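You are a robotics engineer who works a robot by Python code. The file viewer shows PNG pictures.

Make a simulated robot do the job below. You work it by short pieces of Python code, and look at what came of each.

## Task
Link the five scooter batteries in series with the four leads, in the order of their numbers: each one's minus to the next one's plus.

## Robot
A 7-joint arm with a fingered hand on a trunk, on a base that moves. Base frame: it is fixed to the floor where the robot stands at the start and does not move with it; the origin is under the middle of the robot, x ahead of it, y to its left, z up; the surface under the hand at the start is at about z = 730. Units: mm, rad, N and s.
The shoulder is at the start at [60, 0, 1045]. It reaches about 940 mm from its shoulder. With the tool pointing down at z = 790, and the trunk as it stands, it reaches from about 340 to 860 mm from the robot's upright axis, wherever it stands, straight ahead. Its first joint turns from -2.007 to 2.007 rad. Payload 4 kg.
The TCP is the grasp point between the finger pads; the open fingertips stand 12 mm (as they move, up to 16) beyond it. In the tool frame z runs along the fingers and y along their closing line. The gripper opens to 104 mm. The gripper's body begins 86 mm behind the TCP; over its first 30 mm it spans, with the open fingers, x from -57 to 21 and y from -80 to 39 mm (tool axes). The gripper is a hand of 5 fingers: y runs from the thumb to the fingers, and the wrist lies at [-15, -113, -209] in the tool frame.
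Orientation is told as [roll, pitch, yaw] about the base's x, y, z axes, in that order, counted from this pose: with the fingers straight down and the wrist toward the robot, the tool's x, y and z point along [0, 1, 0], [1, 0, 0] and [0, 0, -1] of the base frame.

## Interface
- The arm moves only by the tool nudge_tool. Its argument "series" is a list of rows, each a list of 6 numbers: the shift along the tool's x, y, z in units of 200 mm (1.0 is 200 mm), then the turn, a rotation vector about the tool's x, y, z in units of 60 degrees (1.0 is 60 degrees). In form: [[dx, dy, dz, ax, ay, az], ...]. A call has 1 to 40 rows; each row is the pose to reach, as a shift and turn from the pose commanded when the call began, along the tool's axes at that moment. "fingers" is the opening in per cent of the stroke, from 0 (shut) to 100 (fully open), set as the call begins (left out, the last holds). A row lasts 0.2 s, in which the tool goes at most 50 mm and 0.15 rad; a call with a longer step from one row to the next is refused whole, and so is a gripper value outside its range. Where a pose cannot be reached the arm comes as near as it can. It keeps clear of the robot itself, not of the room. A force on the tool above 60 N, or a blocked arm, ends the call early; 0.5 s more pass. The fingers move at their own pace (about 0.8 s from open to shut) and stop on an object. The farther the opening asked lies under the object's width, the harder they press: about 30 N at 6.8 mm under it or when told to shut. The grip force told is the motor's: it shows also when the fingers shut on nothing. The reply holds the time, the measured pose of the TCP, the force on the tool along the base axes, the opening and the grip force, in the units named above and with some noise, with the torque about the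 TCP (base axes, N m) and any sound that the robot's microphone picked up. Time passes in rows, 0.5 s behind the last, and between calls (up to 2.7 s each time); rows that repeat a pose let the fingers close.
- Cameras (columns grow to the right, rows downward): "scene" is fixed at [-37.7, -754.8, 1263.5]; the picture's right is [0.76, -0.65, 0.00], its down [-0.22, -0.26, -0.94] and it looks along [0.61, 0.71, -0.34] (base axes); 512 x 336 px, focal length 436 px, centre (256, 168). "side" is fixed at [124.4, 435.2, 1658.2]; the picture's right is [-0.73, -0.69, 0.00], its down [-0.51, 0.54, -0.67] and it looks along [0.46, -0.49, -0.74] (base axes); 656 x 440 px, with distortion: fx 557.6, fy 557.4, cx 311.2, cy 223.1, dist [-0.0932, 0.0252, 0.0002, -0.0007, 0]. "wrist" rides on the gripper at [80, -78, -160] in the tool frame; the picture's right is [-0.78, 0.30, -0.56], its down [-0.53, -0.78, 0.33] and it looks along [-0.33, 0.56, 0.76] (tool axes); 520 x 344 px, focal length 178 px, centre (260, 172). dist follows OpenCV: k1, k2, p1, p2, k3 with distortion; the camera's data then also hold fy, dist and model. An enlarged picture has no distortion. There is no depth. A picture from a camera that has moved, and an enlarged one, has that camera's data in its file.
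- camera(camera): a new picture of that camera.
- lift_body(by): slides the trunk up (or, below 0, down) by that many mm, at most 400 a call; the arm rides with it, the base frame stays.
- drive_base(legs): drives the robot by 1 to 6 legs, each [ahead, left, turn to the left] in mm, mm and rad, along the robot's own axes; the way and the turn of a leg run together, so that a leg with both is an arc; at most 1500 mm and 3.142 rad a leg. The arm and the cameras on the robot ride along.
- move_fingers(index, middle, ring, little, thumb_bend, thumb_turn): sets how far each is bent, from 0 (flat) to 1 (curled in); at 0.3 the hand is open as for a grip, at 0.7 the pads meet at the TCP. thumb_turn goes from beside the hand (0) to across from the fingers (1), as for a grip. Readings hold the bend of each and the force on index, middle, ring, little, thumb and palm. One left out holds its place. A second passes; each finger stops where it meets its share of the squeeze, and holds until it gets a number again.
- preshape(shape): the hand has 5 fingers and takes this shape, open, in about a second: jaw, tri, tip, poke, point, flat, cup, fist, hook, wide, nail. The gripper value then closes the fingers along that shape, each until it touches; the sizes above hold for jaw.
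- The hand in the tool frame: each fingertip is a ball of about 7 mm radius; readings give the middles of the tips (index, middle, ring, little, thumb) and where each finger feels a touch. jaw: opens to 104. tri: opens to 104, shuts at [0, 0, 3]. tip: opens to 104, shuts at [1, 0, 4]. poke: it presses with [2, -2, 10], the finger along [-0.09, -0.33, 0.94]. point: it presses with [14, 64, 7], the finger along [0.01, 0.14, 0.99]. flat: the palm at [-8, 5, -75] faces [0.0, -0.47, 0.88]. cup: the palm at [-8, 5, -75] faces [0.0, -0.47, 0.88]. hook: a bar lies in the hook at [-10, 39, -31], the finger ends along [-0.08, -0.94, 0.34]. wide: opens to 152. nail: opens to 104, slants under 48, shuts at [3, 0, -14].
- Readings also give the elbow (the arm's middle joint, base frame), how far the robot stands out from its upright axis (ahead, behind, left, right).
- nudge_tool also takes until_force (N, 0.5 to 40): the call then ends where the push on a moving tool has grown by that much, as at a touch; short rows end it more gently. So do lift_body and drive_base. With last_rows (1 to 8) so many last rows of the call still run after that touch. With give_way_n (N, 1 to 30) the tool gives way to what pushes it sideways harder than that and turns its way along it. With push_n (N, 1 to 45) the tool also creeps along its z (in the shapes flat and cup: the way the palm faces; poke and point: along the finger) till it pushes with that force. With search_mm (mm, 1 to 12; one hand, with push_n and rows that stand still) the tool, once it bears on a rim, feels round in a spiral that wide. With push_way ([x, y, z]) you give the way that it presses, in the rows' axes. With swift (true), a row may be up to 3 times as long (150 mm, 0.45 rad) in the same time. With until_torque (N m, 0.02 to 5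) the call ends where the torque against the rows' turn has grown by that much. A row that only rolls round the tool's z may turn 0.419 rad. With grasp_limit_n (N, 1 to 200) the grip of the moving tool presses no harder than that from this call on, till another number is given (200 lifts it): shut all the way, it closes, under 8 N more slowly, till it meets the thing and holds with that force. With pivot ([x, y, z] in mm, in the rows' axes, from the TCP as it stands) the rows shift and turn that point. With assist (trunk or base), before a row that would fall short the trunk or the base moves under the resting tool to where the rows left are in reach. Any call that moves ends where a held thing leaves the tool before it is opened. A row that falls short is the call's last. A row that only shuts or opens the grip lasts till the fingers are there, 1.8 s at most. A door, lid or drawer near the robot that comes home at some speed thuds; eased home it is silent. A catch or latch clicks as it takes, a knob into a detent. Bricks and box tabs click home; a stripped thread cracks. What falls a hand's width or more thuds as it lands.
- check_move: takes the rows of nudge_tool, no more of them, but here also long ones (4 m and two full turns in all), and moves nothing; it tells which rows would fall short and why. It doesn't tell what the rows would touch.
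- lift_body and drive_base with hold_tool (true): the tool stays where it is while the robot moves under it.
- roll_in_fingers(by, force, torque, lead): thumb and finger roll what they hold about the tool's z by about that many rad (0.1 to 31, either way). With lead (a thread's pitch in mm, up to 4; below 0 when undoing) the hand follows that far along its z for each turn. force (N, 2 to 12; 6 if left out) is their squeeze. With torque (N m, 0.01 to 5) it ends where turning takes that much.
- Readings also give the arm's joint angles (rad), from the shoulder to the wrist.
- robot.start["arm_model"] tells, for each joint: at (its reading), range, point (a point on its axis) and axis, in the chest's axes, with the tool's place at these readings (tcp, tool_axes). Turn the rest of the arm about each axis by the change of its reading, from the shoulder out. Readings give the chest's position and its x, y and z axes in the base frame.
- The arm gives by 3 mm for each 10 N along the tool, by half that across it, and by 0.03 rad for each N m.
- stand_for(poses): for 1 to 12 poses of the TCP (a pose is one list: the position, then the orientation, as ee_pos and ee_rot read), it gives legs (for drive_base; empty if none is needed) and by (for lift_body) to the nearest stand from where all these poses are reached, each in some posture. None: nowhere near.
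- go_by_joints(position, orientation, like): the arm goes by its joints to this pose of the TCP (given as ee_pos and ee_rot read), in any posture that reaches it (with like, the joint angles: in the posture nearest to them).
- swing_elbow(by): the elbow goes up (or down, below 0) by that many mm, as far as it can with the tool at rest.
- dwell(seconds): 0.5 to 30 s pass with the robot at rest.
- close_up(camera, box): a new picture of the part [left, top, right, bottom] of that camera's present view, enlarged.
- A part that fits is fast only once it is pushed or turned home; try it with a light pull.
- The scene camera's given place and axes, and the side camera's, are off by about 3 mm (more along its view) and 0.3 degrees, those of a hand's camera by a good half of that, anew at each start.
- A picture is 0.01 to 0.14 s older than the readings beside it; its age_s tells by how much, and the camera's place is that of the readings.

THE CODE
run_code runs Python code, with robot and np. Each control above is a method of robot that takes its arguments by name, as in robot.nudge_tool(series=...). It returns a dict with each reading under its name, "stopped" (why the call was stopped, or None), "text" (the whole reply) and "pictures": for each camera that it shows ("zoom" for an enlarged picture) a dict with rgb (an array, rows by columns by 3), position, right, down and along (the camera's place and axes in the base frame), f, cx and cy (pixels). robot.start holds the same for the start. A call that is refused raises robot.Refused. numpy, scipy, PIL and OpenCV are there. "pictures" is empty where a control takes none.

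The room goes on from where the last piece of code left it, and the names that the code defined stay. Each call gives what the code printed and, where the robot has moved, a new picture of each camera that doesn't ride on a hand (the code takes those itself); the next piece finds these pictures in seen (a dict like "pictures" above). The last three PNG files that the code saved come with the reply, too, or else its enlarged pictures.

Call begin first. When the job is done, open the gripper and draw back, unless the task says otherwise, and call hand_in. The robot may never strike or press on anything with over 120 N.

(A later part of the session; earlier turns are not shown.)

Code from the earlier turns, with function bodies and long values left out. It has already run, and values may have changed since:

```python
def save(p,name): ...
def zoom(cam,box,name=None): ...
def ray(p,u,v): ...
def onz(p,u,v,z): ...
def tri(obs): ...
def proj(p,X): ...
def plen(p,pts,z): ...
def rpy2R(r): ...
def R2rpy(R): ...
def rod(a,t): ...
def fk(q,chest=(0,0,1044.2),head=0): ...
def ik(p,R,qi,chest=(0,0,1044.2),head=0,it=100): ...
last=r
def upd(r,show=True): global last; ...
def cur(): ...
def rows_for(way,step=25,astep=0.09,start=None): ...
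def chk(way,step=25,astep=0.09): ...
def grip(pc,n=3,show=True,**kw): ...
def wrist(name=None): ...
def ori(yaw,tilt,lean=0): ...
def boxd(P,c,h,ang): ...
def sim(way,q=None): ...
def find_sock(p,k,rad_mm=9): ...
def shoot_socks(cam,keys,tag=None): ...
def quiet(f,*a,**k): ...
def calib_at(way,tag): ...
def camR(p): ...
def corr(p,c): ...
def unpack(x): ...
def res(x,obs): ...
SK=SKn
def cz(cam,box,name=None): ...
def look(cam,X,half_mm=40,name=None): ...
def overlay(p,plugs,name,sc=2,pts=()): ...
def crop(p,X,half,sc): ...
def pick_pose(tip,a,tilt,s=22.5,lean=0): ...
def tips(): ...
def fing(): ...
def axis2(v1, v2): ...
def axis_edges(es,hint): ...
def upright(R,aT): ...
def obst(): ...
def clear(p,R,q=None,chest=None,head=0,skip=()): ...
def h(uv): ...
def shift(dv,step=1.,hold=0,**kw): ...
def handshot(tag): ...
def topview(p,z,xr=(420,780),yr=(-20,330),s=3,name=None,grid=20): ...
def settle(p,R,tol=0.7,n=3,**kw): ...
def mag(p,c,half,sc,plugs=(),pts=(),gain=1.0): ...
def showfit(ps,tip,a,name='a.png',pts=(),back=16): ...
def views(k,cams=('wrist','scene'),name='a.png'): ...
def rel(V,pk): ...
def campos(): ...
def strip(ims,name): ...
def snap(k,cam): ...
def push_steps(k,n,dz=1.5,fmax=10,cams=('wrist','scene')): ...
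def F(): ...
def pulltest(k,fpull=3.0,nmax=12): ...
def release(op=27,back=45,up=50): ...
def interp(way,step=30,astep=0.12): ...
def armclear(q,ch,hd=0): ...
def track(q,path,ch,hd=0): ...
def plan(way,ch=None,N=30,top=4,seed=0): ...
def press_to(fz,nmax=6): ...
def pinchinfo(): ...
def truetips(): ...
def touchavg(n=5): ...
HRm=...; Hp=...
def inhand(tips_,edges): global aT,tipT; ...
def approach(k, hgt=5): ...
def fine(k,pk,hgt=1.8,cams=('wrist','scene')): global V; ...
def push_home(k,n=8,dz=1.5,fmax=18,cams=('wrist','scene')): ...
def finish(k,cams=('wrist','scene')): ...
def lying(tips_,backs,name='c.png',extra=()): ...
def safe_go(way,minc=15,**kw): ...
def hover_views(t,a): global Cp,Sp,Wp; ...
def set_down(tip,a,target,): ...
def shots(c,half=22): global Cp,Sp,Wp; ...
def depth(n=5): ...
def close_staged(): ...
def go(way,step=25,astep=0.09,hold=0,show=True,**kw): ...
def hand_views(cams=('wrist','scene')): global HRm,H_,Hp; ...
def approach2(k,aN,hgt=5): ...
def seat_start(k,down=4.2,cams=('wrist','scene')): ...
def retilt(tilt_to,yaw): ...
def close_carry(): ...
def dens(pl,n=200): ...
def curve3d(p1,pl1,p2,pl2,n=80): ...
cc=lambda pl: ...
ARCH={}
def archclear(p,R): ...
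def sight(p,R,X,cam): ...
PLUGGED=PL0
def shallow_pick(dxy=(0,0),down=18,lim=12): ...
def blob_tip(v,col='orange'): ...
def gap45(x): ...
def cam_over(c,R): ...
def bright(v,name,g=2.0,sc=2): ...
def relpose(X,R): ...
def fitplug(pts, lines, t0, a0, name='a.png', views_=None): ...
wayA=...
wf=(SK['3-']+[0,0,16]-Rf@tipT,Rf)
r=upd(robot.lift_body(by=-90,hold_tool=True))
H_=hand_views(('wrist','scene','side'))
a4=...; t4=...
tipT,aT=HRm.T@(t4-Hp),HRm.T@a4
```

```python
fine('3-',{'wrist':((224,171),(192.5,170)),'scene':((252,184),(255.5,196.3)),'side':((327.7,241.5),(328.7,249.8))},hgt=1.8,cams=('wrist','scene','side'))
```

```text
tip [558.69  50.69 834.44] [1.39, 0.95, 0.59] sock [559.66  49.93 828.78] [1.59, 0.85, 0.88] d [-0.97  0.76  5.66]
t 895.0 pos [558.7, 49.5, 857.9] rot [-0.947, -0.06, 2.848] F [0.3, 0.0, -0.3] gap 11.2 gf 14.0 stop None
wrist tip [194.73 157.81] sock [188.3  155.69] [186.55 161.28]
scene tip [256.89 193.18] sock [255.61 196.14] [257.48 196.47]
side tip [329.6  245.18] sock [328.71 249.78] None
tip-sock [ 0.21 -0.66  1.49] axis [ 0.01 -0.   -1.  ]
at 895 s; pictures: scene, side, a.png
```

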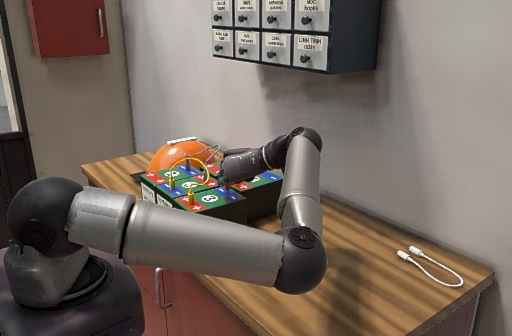

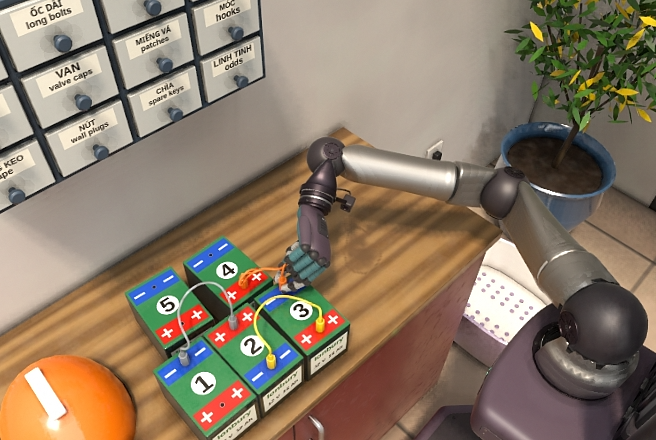

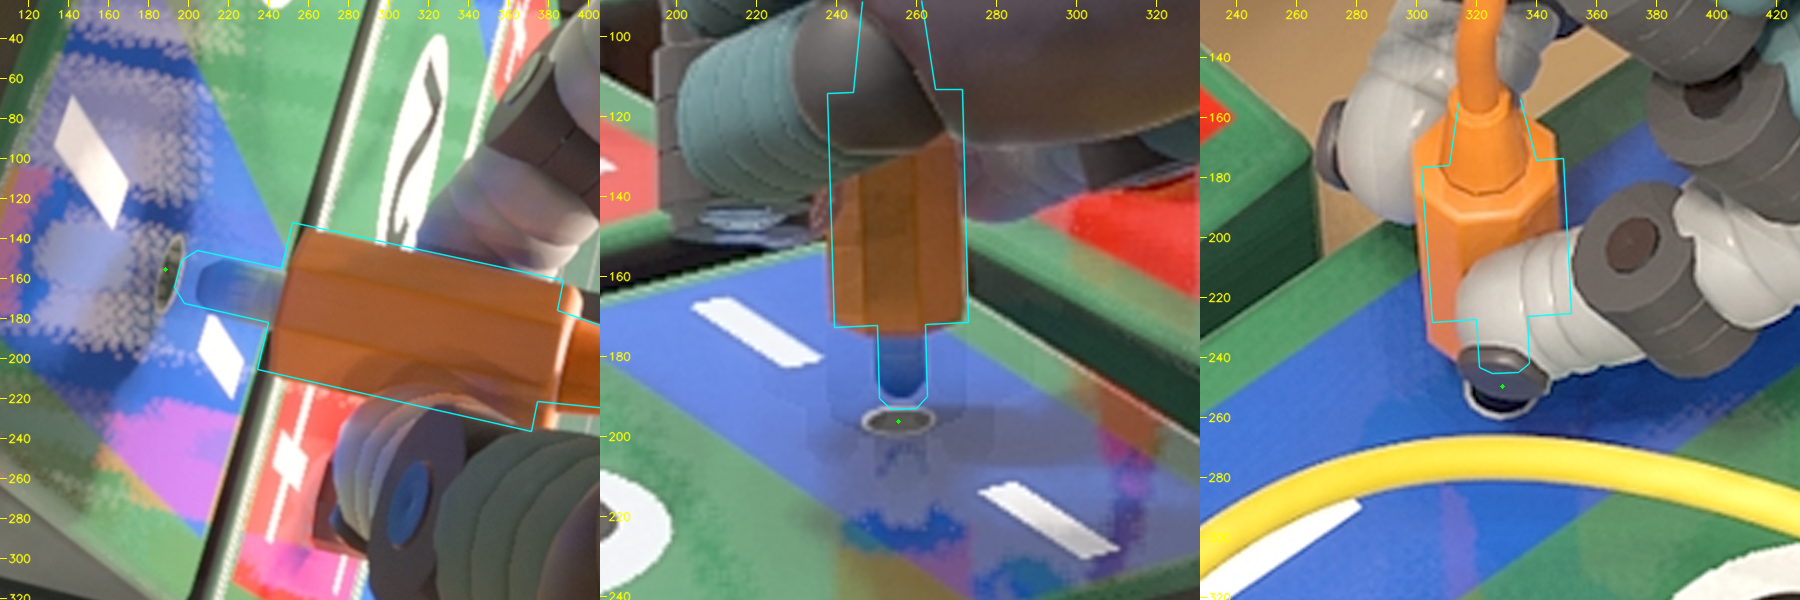

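```python
shift([-0.4,-0.2,-0.8],step=1,hold=1,show=False)
seat_start('3-',down=3.8)
```

```text
mouth gap 11.2 gf 13.5 ff [12.2, 0.0, 0.0, 0.0, 12.4, 0.0] tips [1.1, 12.4, 3.6] [-0.5, -12.0, 3.0] touch [[0.6, 6.5, 3.0], None, None, None, [-0.4, -6.6, 2.4]] F [0.04, 0.25, 1.62]
14 gap 11.2 gf 14.2 ff [12.5, 0.0, 0.0, 0.0, 12.2, 0.0] tips [1.1, 12.4, 3.6] [-0.5, -12.0, 3.0] touch [[1.4, 7.3, 3.4], None, None, None, [-0.2, -6.4, 1.8]] F [-0.2, 0.27, 2.97]
30 gap 9.0 gf 29.7 ff [27.6, 0.0, 0.1, 0.1, 27.3, 0.1] tips [0.6, 12.3, 4.5] [-1.8, -10.8, 1.9] touch [[1.6, 7.7, 3.2], None, None, None, [-0.3, -6.7, 1.9]] F [-0.44, 0.94, 3.0]
push gap 8.6 gf 29.4 ff [26.9, 0.0, 0.0, 0.1, 26.1, 0.0] tips [0.6, 12.3, 4.5] [-2.0, -9.7, 2.3] touch [[2.0, 7.4, 2.4], None, None, None, [-0.7, -6.2, 2.2]] F [-1.24, 0.76, 3.9]
at 901 s; pictures: scene, side, b.png
```

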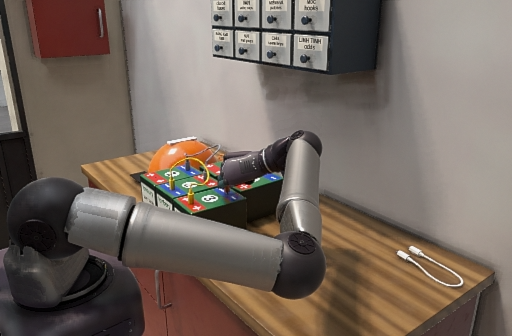

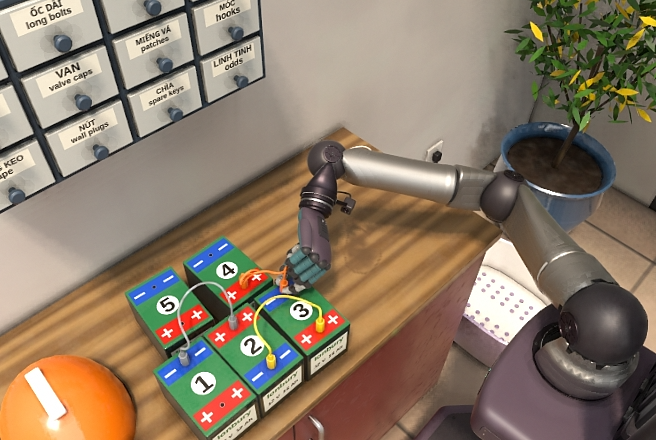

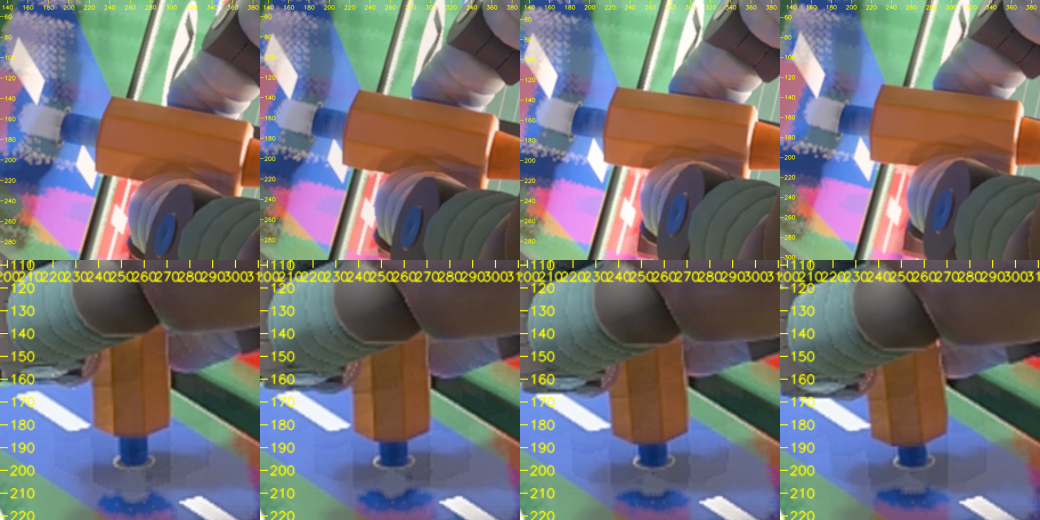

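```python
shift([1.5,-0.55,0],step=0.8,hold=3);pinchinfo()
V={c:look(c,SK['3-']+[0,0,14],22) for c in ('wrist','scene','side')}
showfit(list(V.values()),SK['3-']-[0,0,3.5],[0,0,-1],'a.png',[SK['3-']],back=16)
```

```text
t 902.2 pos [559.5, 48.6, 851.2] rot [-0.949, -0.062, 2.85] F [-2.7, 1.3, 4.1] gap 7.9 gf 30.3 stop None
gap 7.9 gf 30.3 ff [27.0, 0.1, 0.0, 0.0, 25.8, 0.0] tips [1.2, 12.9, 4.0] [-1.9, -9.0, 1.3] touch [[0.2, 8.7, 3.0], None, None, None, [-0.8, -4.5, 1.5]] F [-2.45, 0.99, 3.84]
at 902 s; pictures: scene, side, a.png
```

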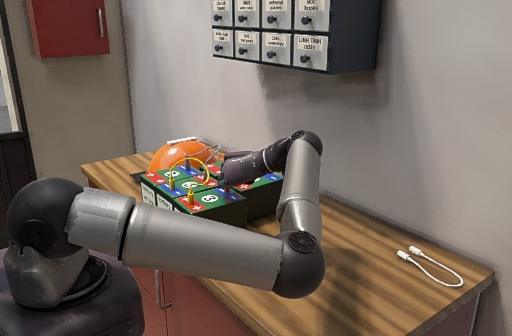

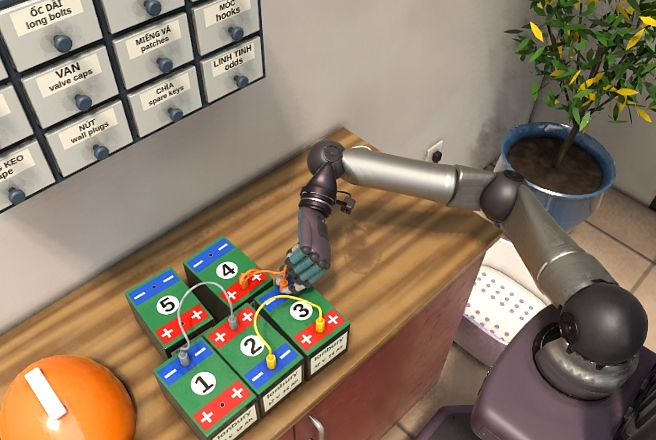

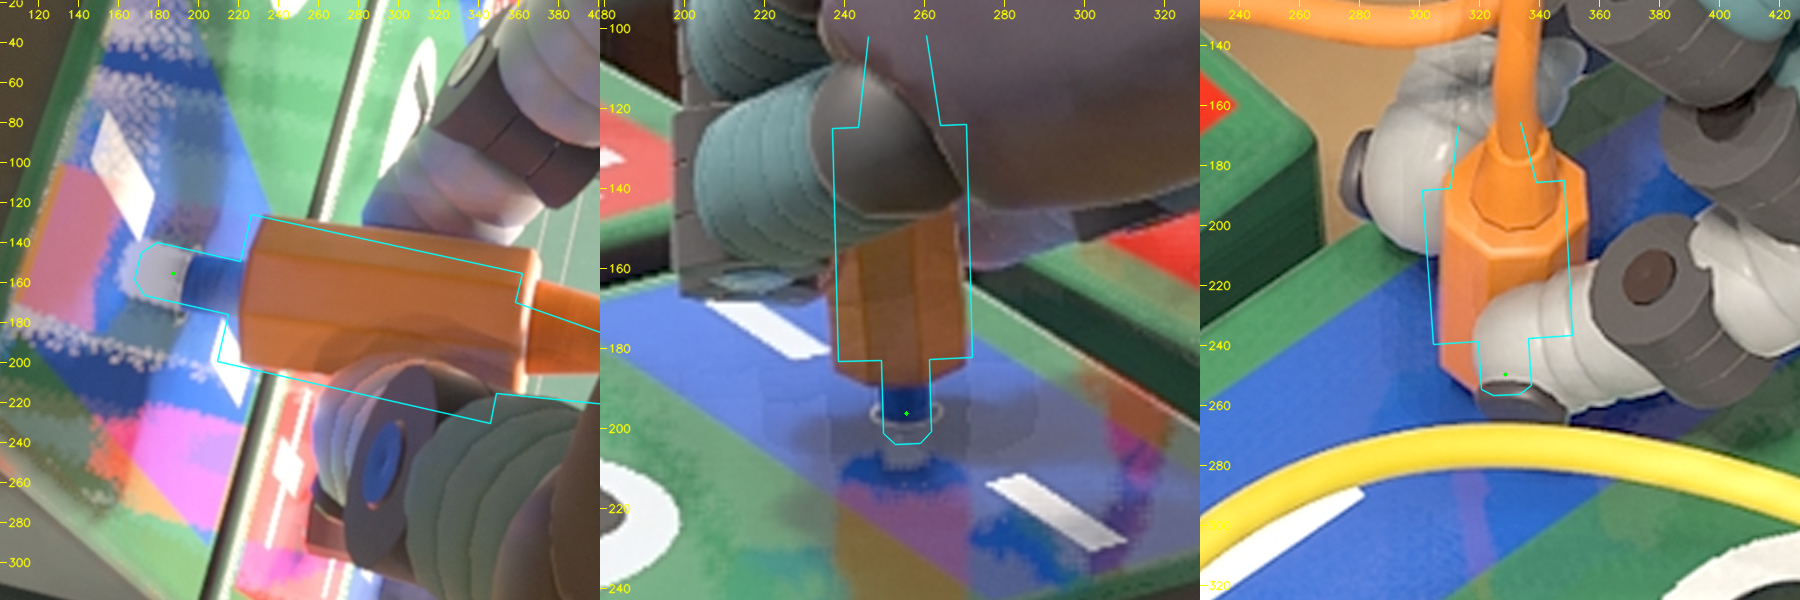

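```python
p,R=cur();piv=SK['3-']-[0,0,2]
Q=rod([0,1,0],np.radians(5.5))
p2=piv+Q@(p-np.array([1.5,-0.55,0])-piv)
go([(p2,Q@R)],step=0.8,astep=0.02,hold=2);pinchinfo()
V={c:look(c,SK['3-']+[0,0,14],22) for c in ('wrist','scene','side')}
showfit(list(V.values()),SK['3-']-[0,0,3.5],[0,0,-1],'a.png',[SK['3-']],back=16)
```

```text
t 903.7 pos [560.9, 50.0, 850.0] rot [-0.92, -0.159, 2.845] F [-1.6, -0.6, 2.5] gap 7.6 gf 29.6 stop None
gap 7.6 gf 29.6 ff [26.8, 0.1, 0.0, 0.0, 26.3, 0.0] tips [1.2, 12.9, 4.0] [-1.9, -9.0, 1.3] touch [[1.7, 10.0, 3.4], None, None, None, [-0.7, -5.2, 1.9]] F [-0.89, 0.22, 2.43]
at 904 s; pictures: scene, side, a.png
```

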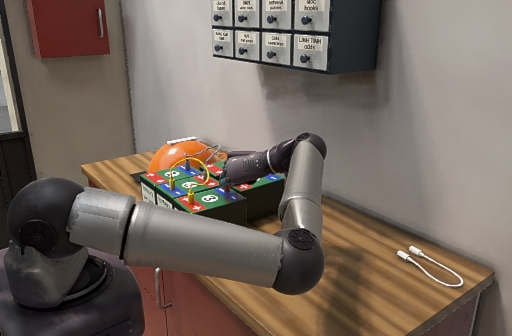

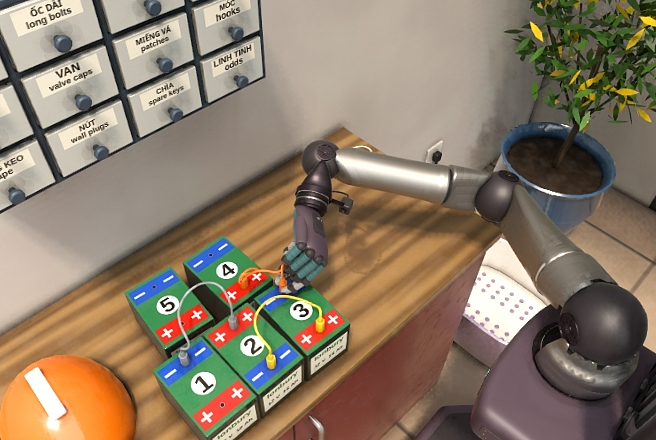

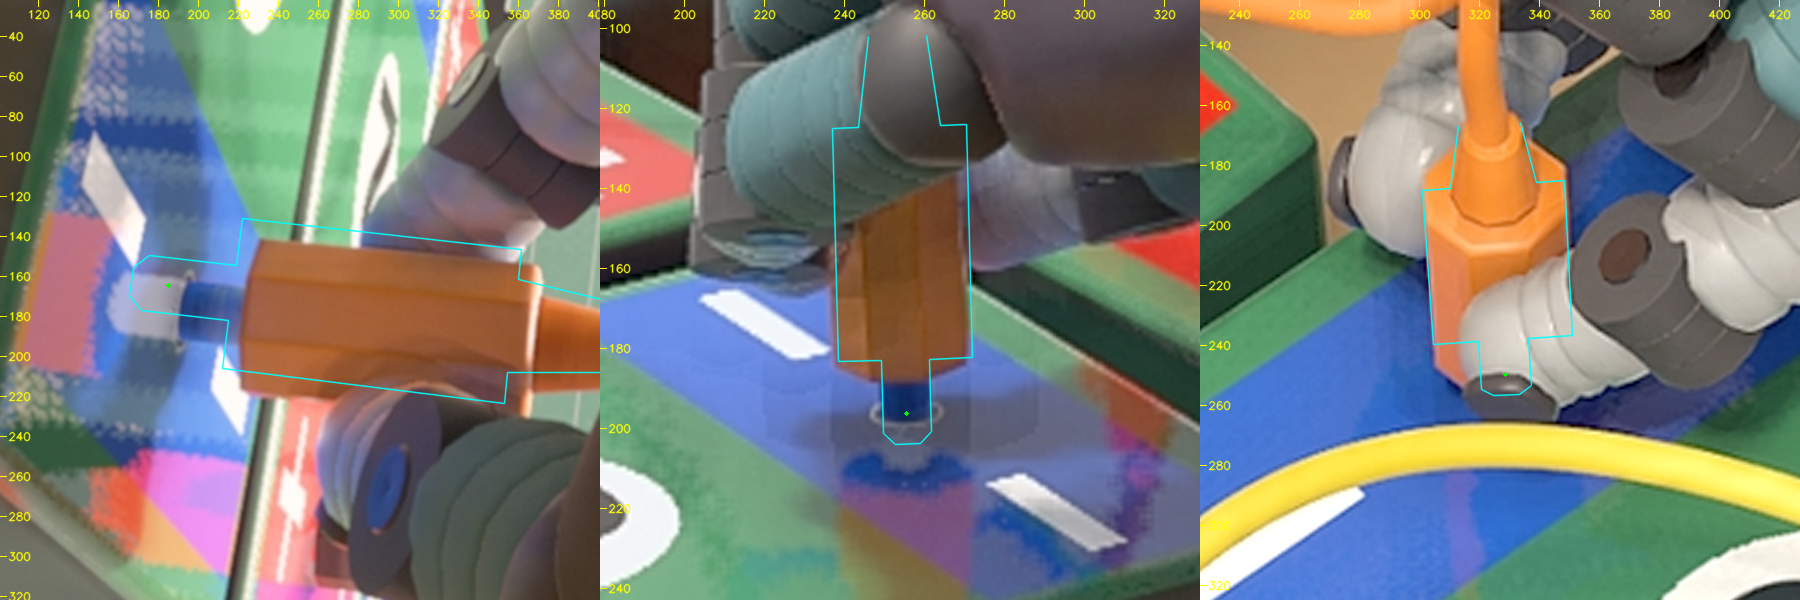

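```python
print(push_home('3-',n=9))
```

```text
0 [560.7, 50.0, 849.5] F [-1.24, 0.7, 4.09] gap 7.5 29.9 None
1 [561.3, 49.6, 850.1] F [-2.05, 0.81, 6.16] gap 7.2 30.0 None
2 [559.4, 49.1, 848.3] F [-2.47, 1.1, 7.37] gap 7.1 30.2 None
3 [559.7, 48.3, 847.4] F [-2.79, 1.22, 9.75] gap 6.9 30.1 None
4 [559.8, 48.4, 846.9] F [-3.12, 0.43, 11.23] gap 7.0 29.6 None
5 [559.3, 48.9, 846.4] F [-2.93, 0.94, 13.59] gap 7.0 29.8 None
6 [558.8, 48.2, 845.1] F [-2.72, 1.3, 14.57] gap 6.9 30.3 None
7 [558.8, 48.7, 845.3] F [-2.57, 1.13, 15.66] gap 7.0 29.6 None
8 [560.0, 48.6, 843.1] F [-2.25, 1.39, 17.19] gap 7.0 30.0 None
False
at 915 s; pictures: scene, side, b.png
```

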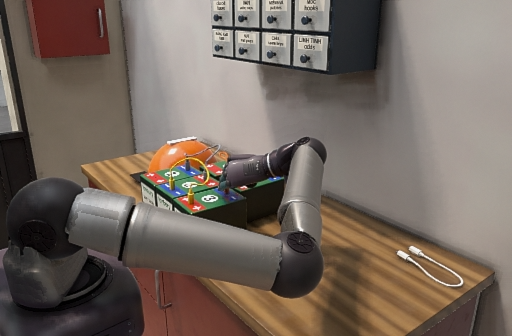

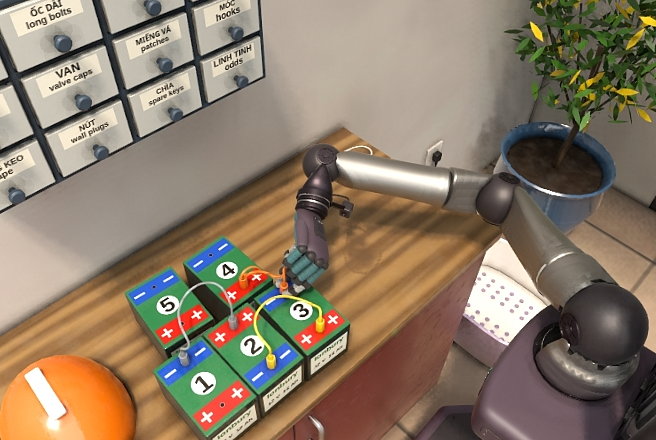

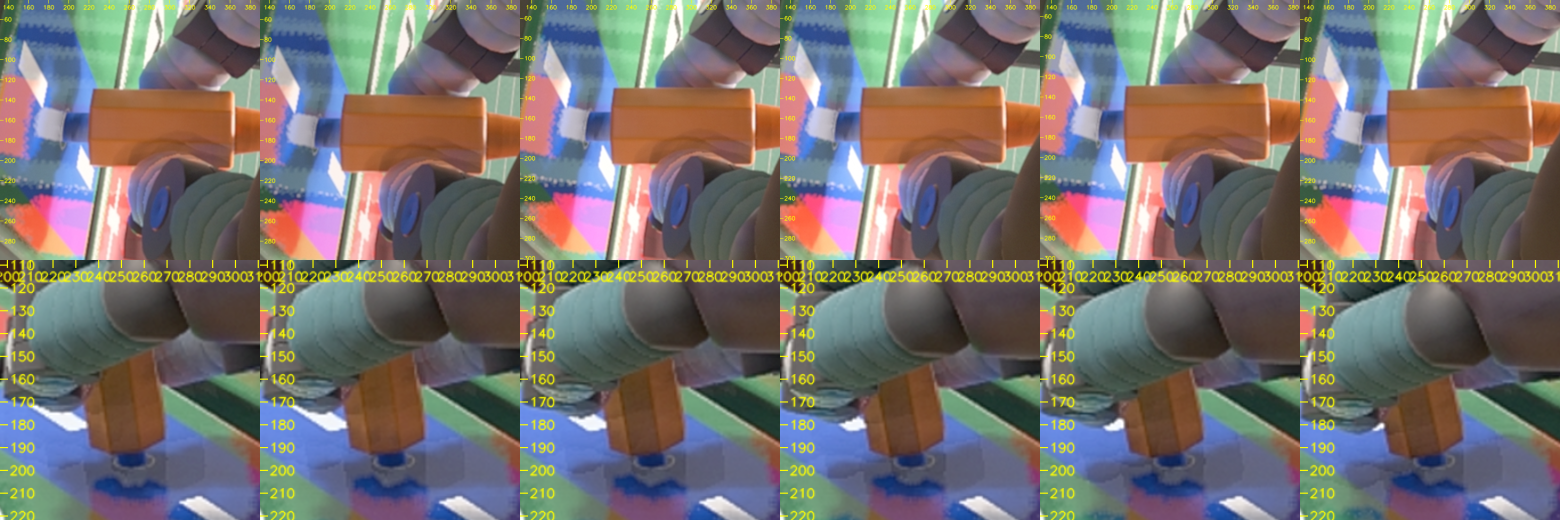

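```python
shift([0,0,4.5],step=1.5,hold=3);pinchinfo()
V={c:look(c,SK['3-']+[0,0,14],22) for c in ('wrist','scene','side')}
showfit(list(V.values()),SK['3-']-[0,0,5],[0,0,-1],'a.png',[SK['3-']],back=16)
```

```text
t 915.8 pos [559.8, 48.7, 842.8] rot [-0.921, -0.162, 2.85] F [-2.3, 1.7, 8.7] gap 7.0 gf 29.8 stop None
gap 7.0 gf 29.8 ff [28.2, 0.0, 0.0, 0.0, 27.0, 0.0] tips [-0.5, 14.8, 4.7] [-6.4, -5.6, -0.1] touch [[0.2, 11.1, 3.7], None, None, None, [-5.6, -1.8, -0.3]] F [-2.98, 0.91, 9.57]
at 916 s; pictures: scene, side, a.png
```

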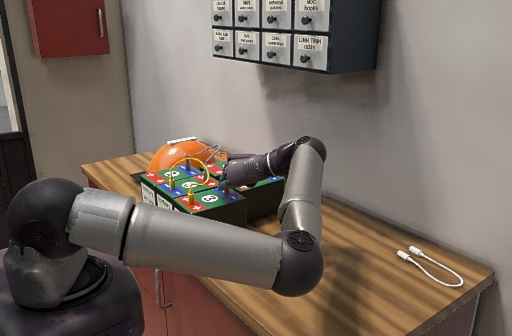

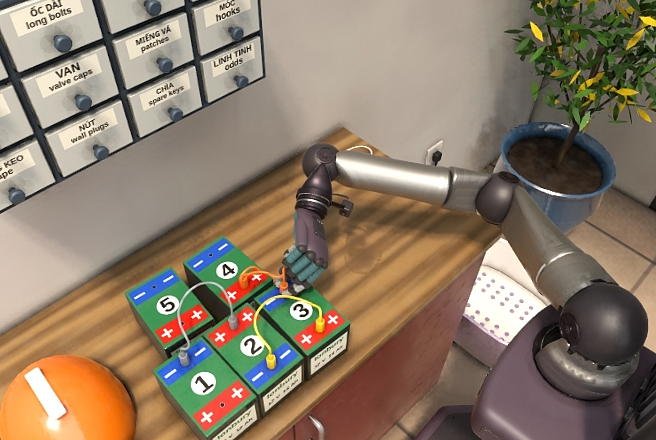

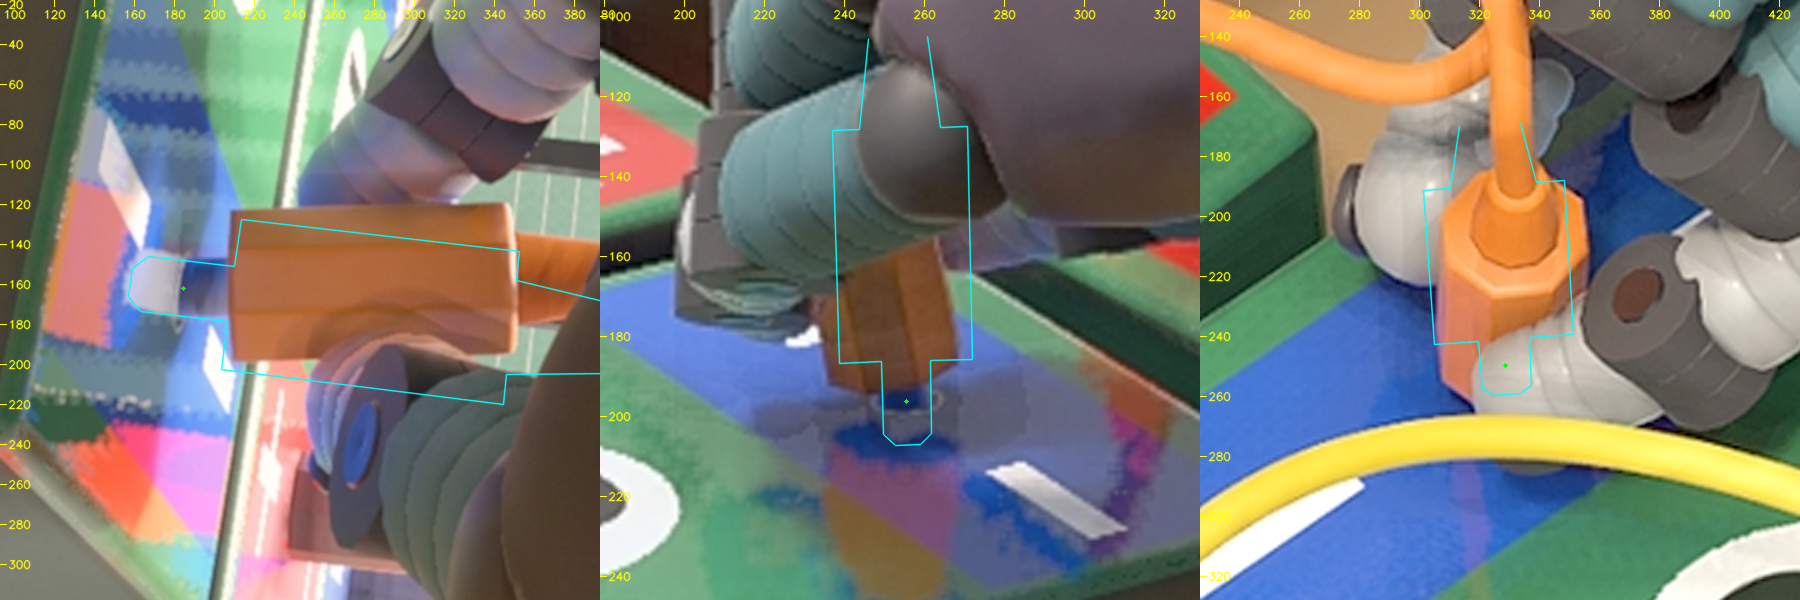

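```python
p,R=cur();piv=SK['3-']-[0,0,2]
Q=rod(np.array([0.3,0.954,0]),np.radians(8))
p2=piv+Q@(p-piv)+[0,0,0.8]
print(clear(p2,Q@R),archclear(p2,Q@R))
go([(p2,Q@R)],step=0.8,astep=0.025,hold=2);pinchinfo()
print([l for l in last['text'].split('\n') if 'heard' in l])
V={c:look(c,SK['3-']+[0,0,14],22) for c in ('wrist','scene','side')}
showfit(list(V.values()),SK['3-']-[0,0,5],[0,0,-1],'a.png',[SK['3-']],back=16)
```

```text
(9.0, 'bat3') {'gray': 97, 'yellow': 30}
t 917.5 pos [562.6, 47.4, 843.4] rot [-0.916, -0.295, 2.839] F [-2.6, 1.2, 6.9] gap 7.0 gf 29.9 stop None
gap 7.0 gf 29.9 ff [28.5, 0.0, 0.0, 0.1, 27.0, 0.0] tips [-0.5, 14.8, 4.7] [-6.4, -5.6, -0.1] touch [[-0.1, 11.0, 4.0], None, None, None, [-5.1, -1.8, -0.3]] F [-2.11, 0.45, 7.6]
[]
at 918 s; pictures: scene, side, a.png
```

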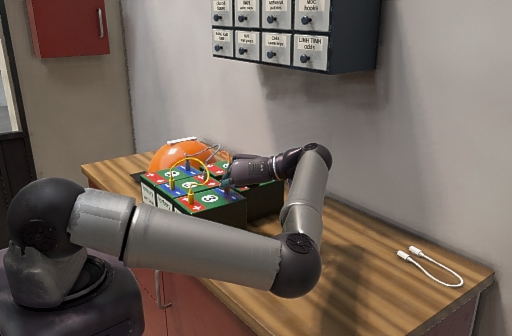

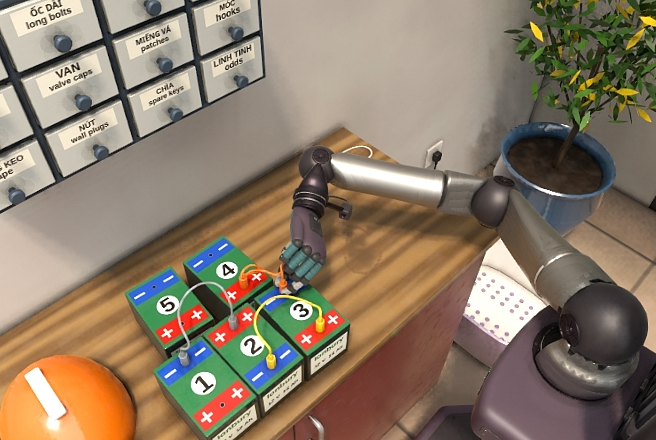

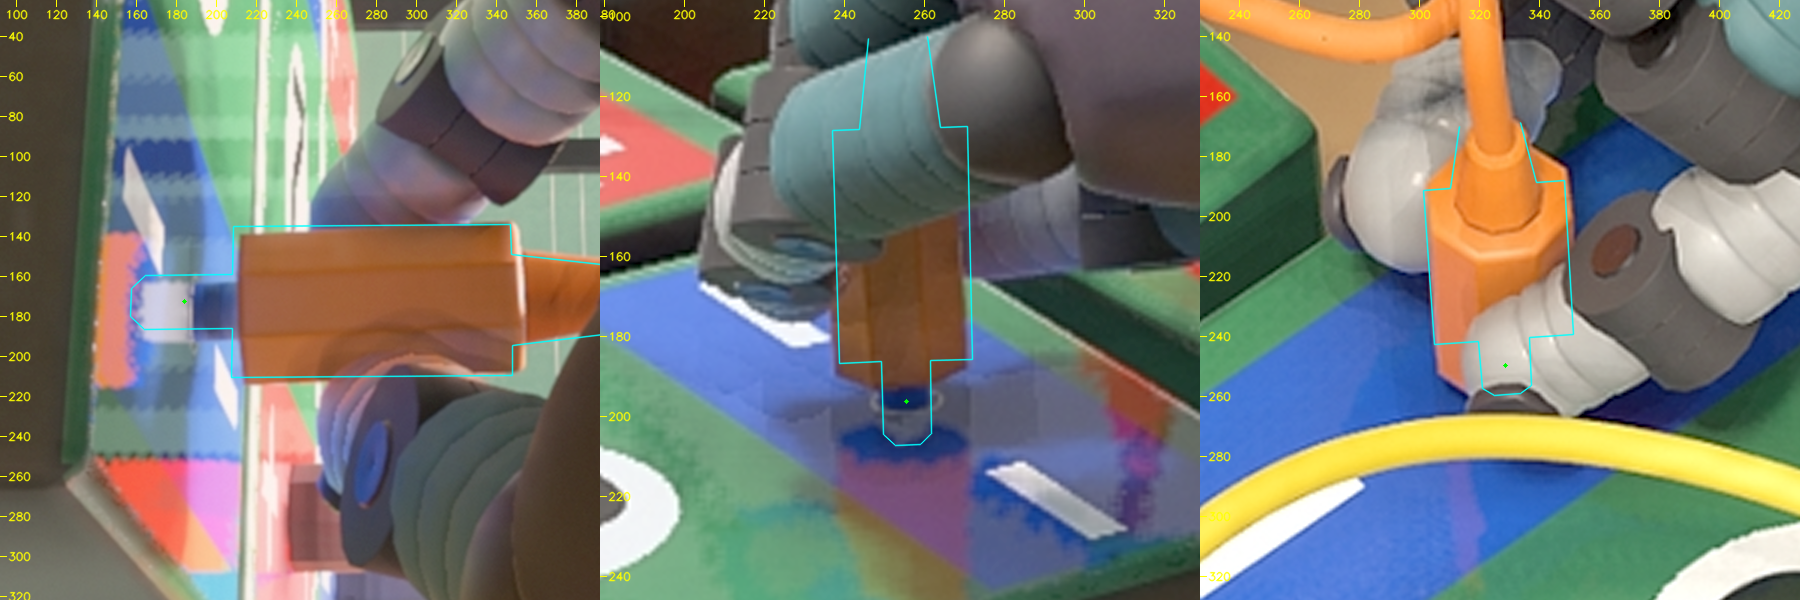

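```python
p,R=cur();Q=rod(np.array([0.3,0.954,0]),np.radians(2.5))
go([(piv+Q@(p-piv)+[0,0,-1.5],Q@R)],step=1.0,astep=0.025,hold=1);print([l for l in last['text'].split('\n') if 'heard' in l])
print(push_home('3-',n=5,dz=1.8));pinchinfo()
```

```text
t 918.6 pos [563.1, 47.7, 843.4] rot [-0.92, -0.34, 2.841] F [-2.2, 1.0, 10.3] gap 7.0 gf 30.0 stop None
[]
0 [564.2, 47.8, 842.9] F [-2.51, 0.64, 11.64] gap 7.0 30.0 None
1 [562.8, 47.9, 841.4] F [-2.62, 0.52, 12.47] gap 6.8 30.3 None
['heard: snap']
2 [561.6, 47.3, 839.4] F [-2.95, 0.48, 9.71] gap 6.8 30.0 None
True
gap 6.8 gf 30.0 ff [28.2, 0.1, 0.0, 0.0, 26.0, 0.1] tips [-0.4, 15.9, 4.8] [-8.0, -4.0, -0.2] touch [[-0.9, 11.4, 4.2], None, None, None, [-5.9, 0.1, -1.0]] F [-2.95, 0.48, 9.71]
at 923 s; pictures: scene, side, b.png
```

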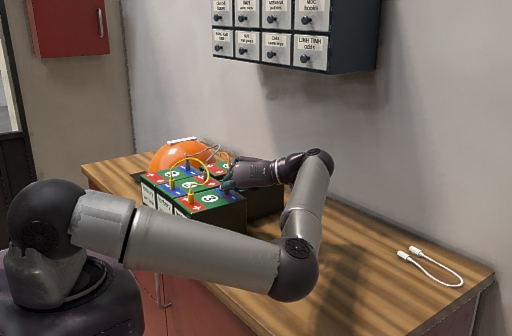

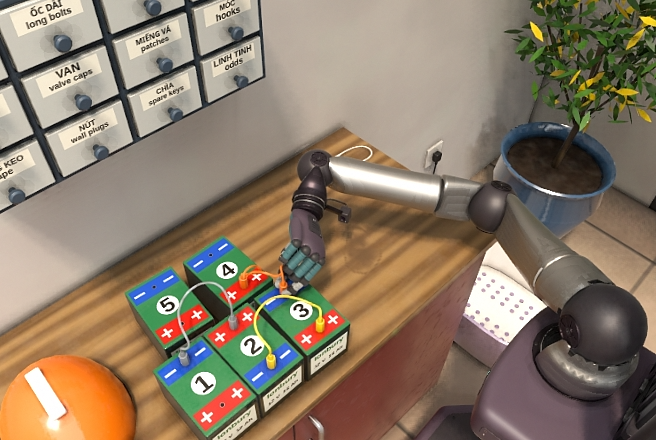

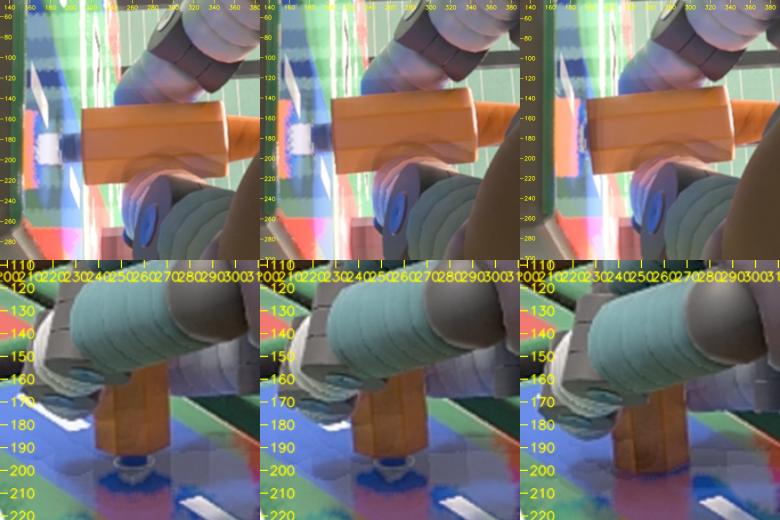

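```python
finish('3-');pinchinfo()
```

```text
[-2.5, 0.74, 12.55]
[-1.97, -0.93, 13.39]
[-0.81, -0.11, 15.44]
pull log [np.float64(16.1), np.float64(10.5), np.float64(5.1), np.float64(0.8), np.float64(0.5), np.float64(-2.5)] [564.5, 49.4, 841.7]
rest [-2.02  1.56  0.87]
gap 5.0 gf 30.1 ff [27.2, 0.1, 0.0, 0.0, 25.1, 0.1] tips [0.5, 13.9, 5.1] [-6.1, -6.2, 0.1] touch [[1.0, 11.5, 2.5], None, None, None, [-3.9, -2.0, -0.1]] F [-2.02, 1.56, 0.87]
at 936 s; pictures: scene, side, a.png
```

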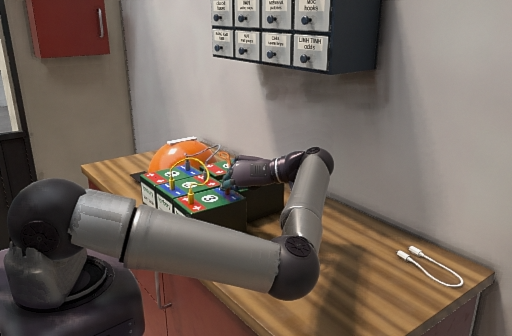

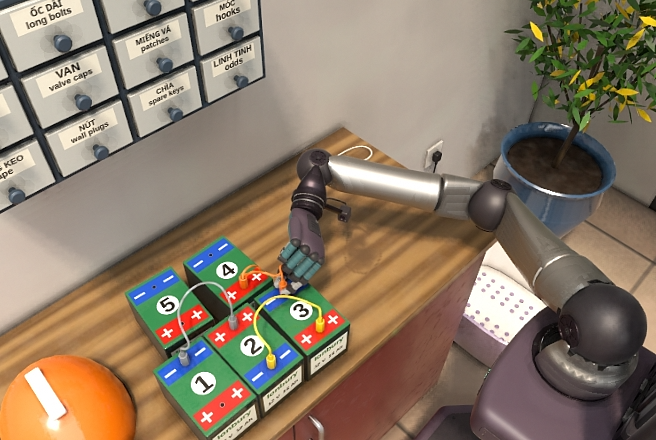

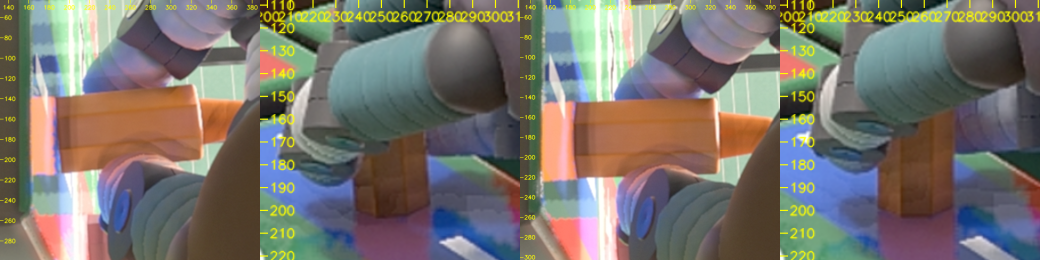

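```python
grip(12,n=3);grip(17,n=3);pinchinfo()
shift([-1.5,0,7],step=2,until_force=4)
release(25,30,75)
PLUGGED.append('3-')
Sp=look('side',[590,70,855],45,'a.png');Cp=look('scene',[590,70,860],45,'b.png');Wp=look('wrist',[590,70,850],60,'c.png')
```

```text
t 937.7 pos [562.4, 48.6, 841.2] rot [-0.921, -0.336, 2.843] F [-4.3, 2.0, 4.5] gap 12.0 gf 0.2 stop None
t 939.6 pos [560.7, 48.9, 843.6] rot [-0.928, -0.337, 2.846] F [-3.5, 0.5, 6.0] gap 19.3 gf 0.1 stop None
gap 19.3 gf 0.1 ff [0.9, 0.0, 0.0, 0.0, 6.4, 0.0] tips [0.5, 14.4, 3.7] [0.9, -17.3, 3.2] touch [[-0.5, 10.7, 2.4], None, None, None, [3.8, -20.1, 12.5]] F [-3.84, 1.97, 5.47]
t 941.1 pos [562.0, 48.3, 846.9] rot [-0.92, -0.336, 2.843] F [0.4, -0.3, 1.4] gap 18.1 gf 0.0 stop None
t 947.0 pos [562.2, 23.4, 940.8] rot [-0.92, -0.338, 2.845] F [-0.2, 0.5, 0.4] gap 26.8 gf 0.1 stop None
at 947 s; pictures: scene, side, a.png, b.png, c.png
```

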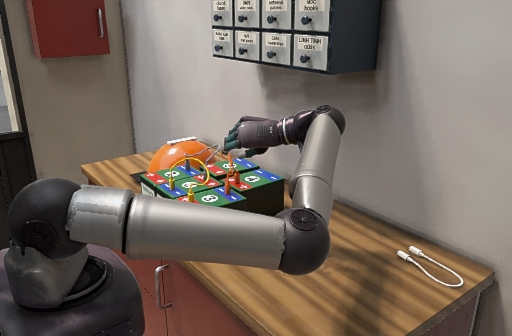

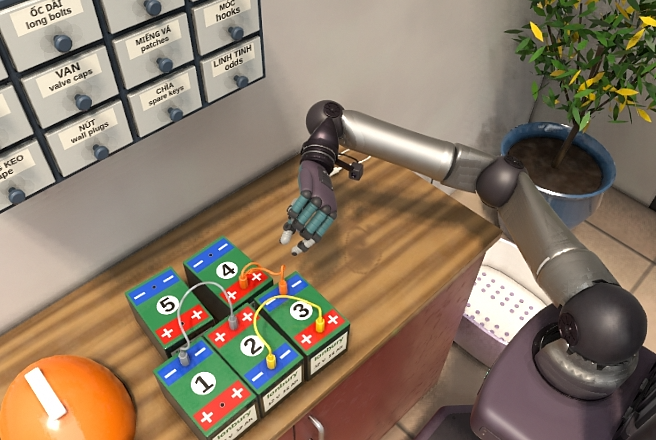

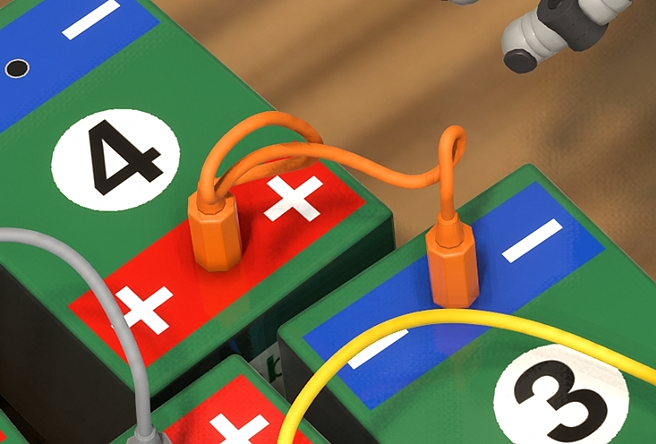

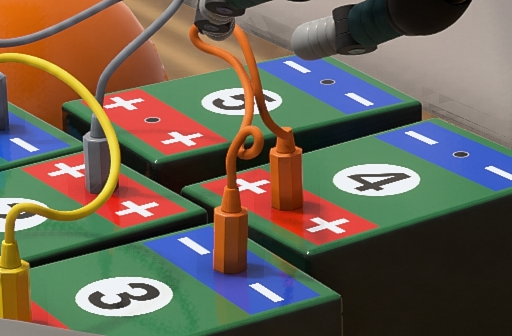

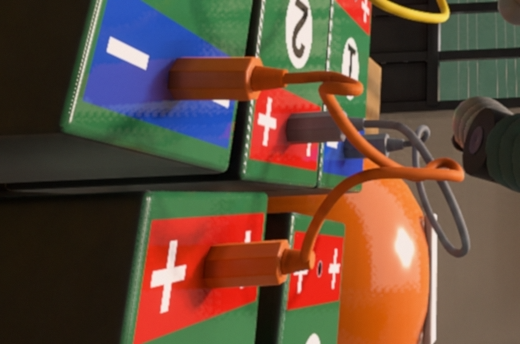

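```python
print(tri([(Cp,205,28),(Wp,458,168)]),tri([(Cp,248,138),(Wp,345,90),(Sp,455,140)]))
way=[(np.array([570,-40,965.]),ori(150,-50)),(np.array([620,-120,960.]),ori(90,-25)),(np.array([690,-230,920.]),ori(30,5)),(np.array([765,-350,840.]),ori(-10,25))]
o_=plan([cur()]+way,N=6)
sim(way)
```

```text
(array([591.19, 105.15, 914.17]), [1.2, 1.2]) (array([565.72,  40.64, 887.05]), [1.49, 1.27, 1.03])
current posture True 32 / 32 margin 0.39 clear 76 jump 0.1 [ 0.97  1.25  1.13  1.08 -0.67  0.67  0.08]
2 margin 0.4 clear 76 jump 0.1 [ 0.65  1.68  1.88  1.29 -0.46  1.6  -2.2 ] [ 0.96  1.22  1.07  1.08 -0.58  0.65  0.03]
0 margin 0.39 clear 76 jump 0.1 [ 0.65  1.71  1.91  1.29 -0.49  1.61 -2.18] [ 0.97  1.25  1.13  1.08 -0.67  0.67  0.08]
3 margin 0.39 clear 76 jump 0.1 [ 0.64  1.71  1.92  1.29 -0.5   1.62 -2.17] [ 0.98  1.26  1.14  1.08 -0.69  0.68  0.09]
5 margin 0.36 clear 76 jump 0.11 [ 0.62  1.76  1.99  1.29 -0.57  1.64 -2.13] [ 1.01  1.33  1.3   1.08 -0.9   0.74  0.18]
sim: clear (67.1, 'wall') err 0.0 q [ 0.97  1.25  1.13  1.08 -0.67  0.67  0.08]
at 947 s; pictures: none, as the robot has not moved
```

```python
ARCH['orange']=np.array([np.array(a)+(np.array(b)-np.array(a))*t for a,b in zip([(621,89,874),(612,92,895),(591,105,914),(590,80,900),(570,50,885),(562,42,895)],[(612,92,895),(591,105,914),(590,80,900),(570,50,885),(562,42,895),(559,49,874)]) for t in np.linspace(0,1,6)])
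way[-1]=(np.array([765,-355,815.]),ori(-10,25))
safe_go(way[:2],step=20,astep=0.1)
safe_go(way[2:],step=20,astep=0.1,hold=2)
print(last['joint angles'],last['elbow'])
c=np.array([785,-335,737.])
Wp=look('wrist',c,60,'a.png');Sp=look('side',c,40,'b.png');Cp=look('scene',c,40,'c.png')
```

```text
sim: clear (80.7, 'plug3-') err 0.0 q [ 1.08  1.18  1.72  1.63 -0.81  1.01 -1.19]
t 951.2 pos [619.1, -120.4, 959.1] rot [-0.434, 0.003, 1.567] F [-0.2, -0.8, 0.1] gap 26.8 gf 0.1 stop None
sim: clear (66.8, 'wall') err 0.0 q [ 0.98  1.3   1.13  1.07 -0.69  0.65  0.06]
t 957.0 pos [764.3, -353.9, 816.0] rot [0.442, 0.003, -0.173] F [0.3, -1.0, -0.5] gap 26.8 gf 0.1 stop None
[0.976, 1.288, 1.126, 1.073, -0.682, 0.653, 0.058] [293.2, -428.1, 1081.0]
at 957 s; pictures: scene, side, a.png, b.png, c.png
```

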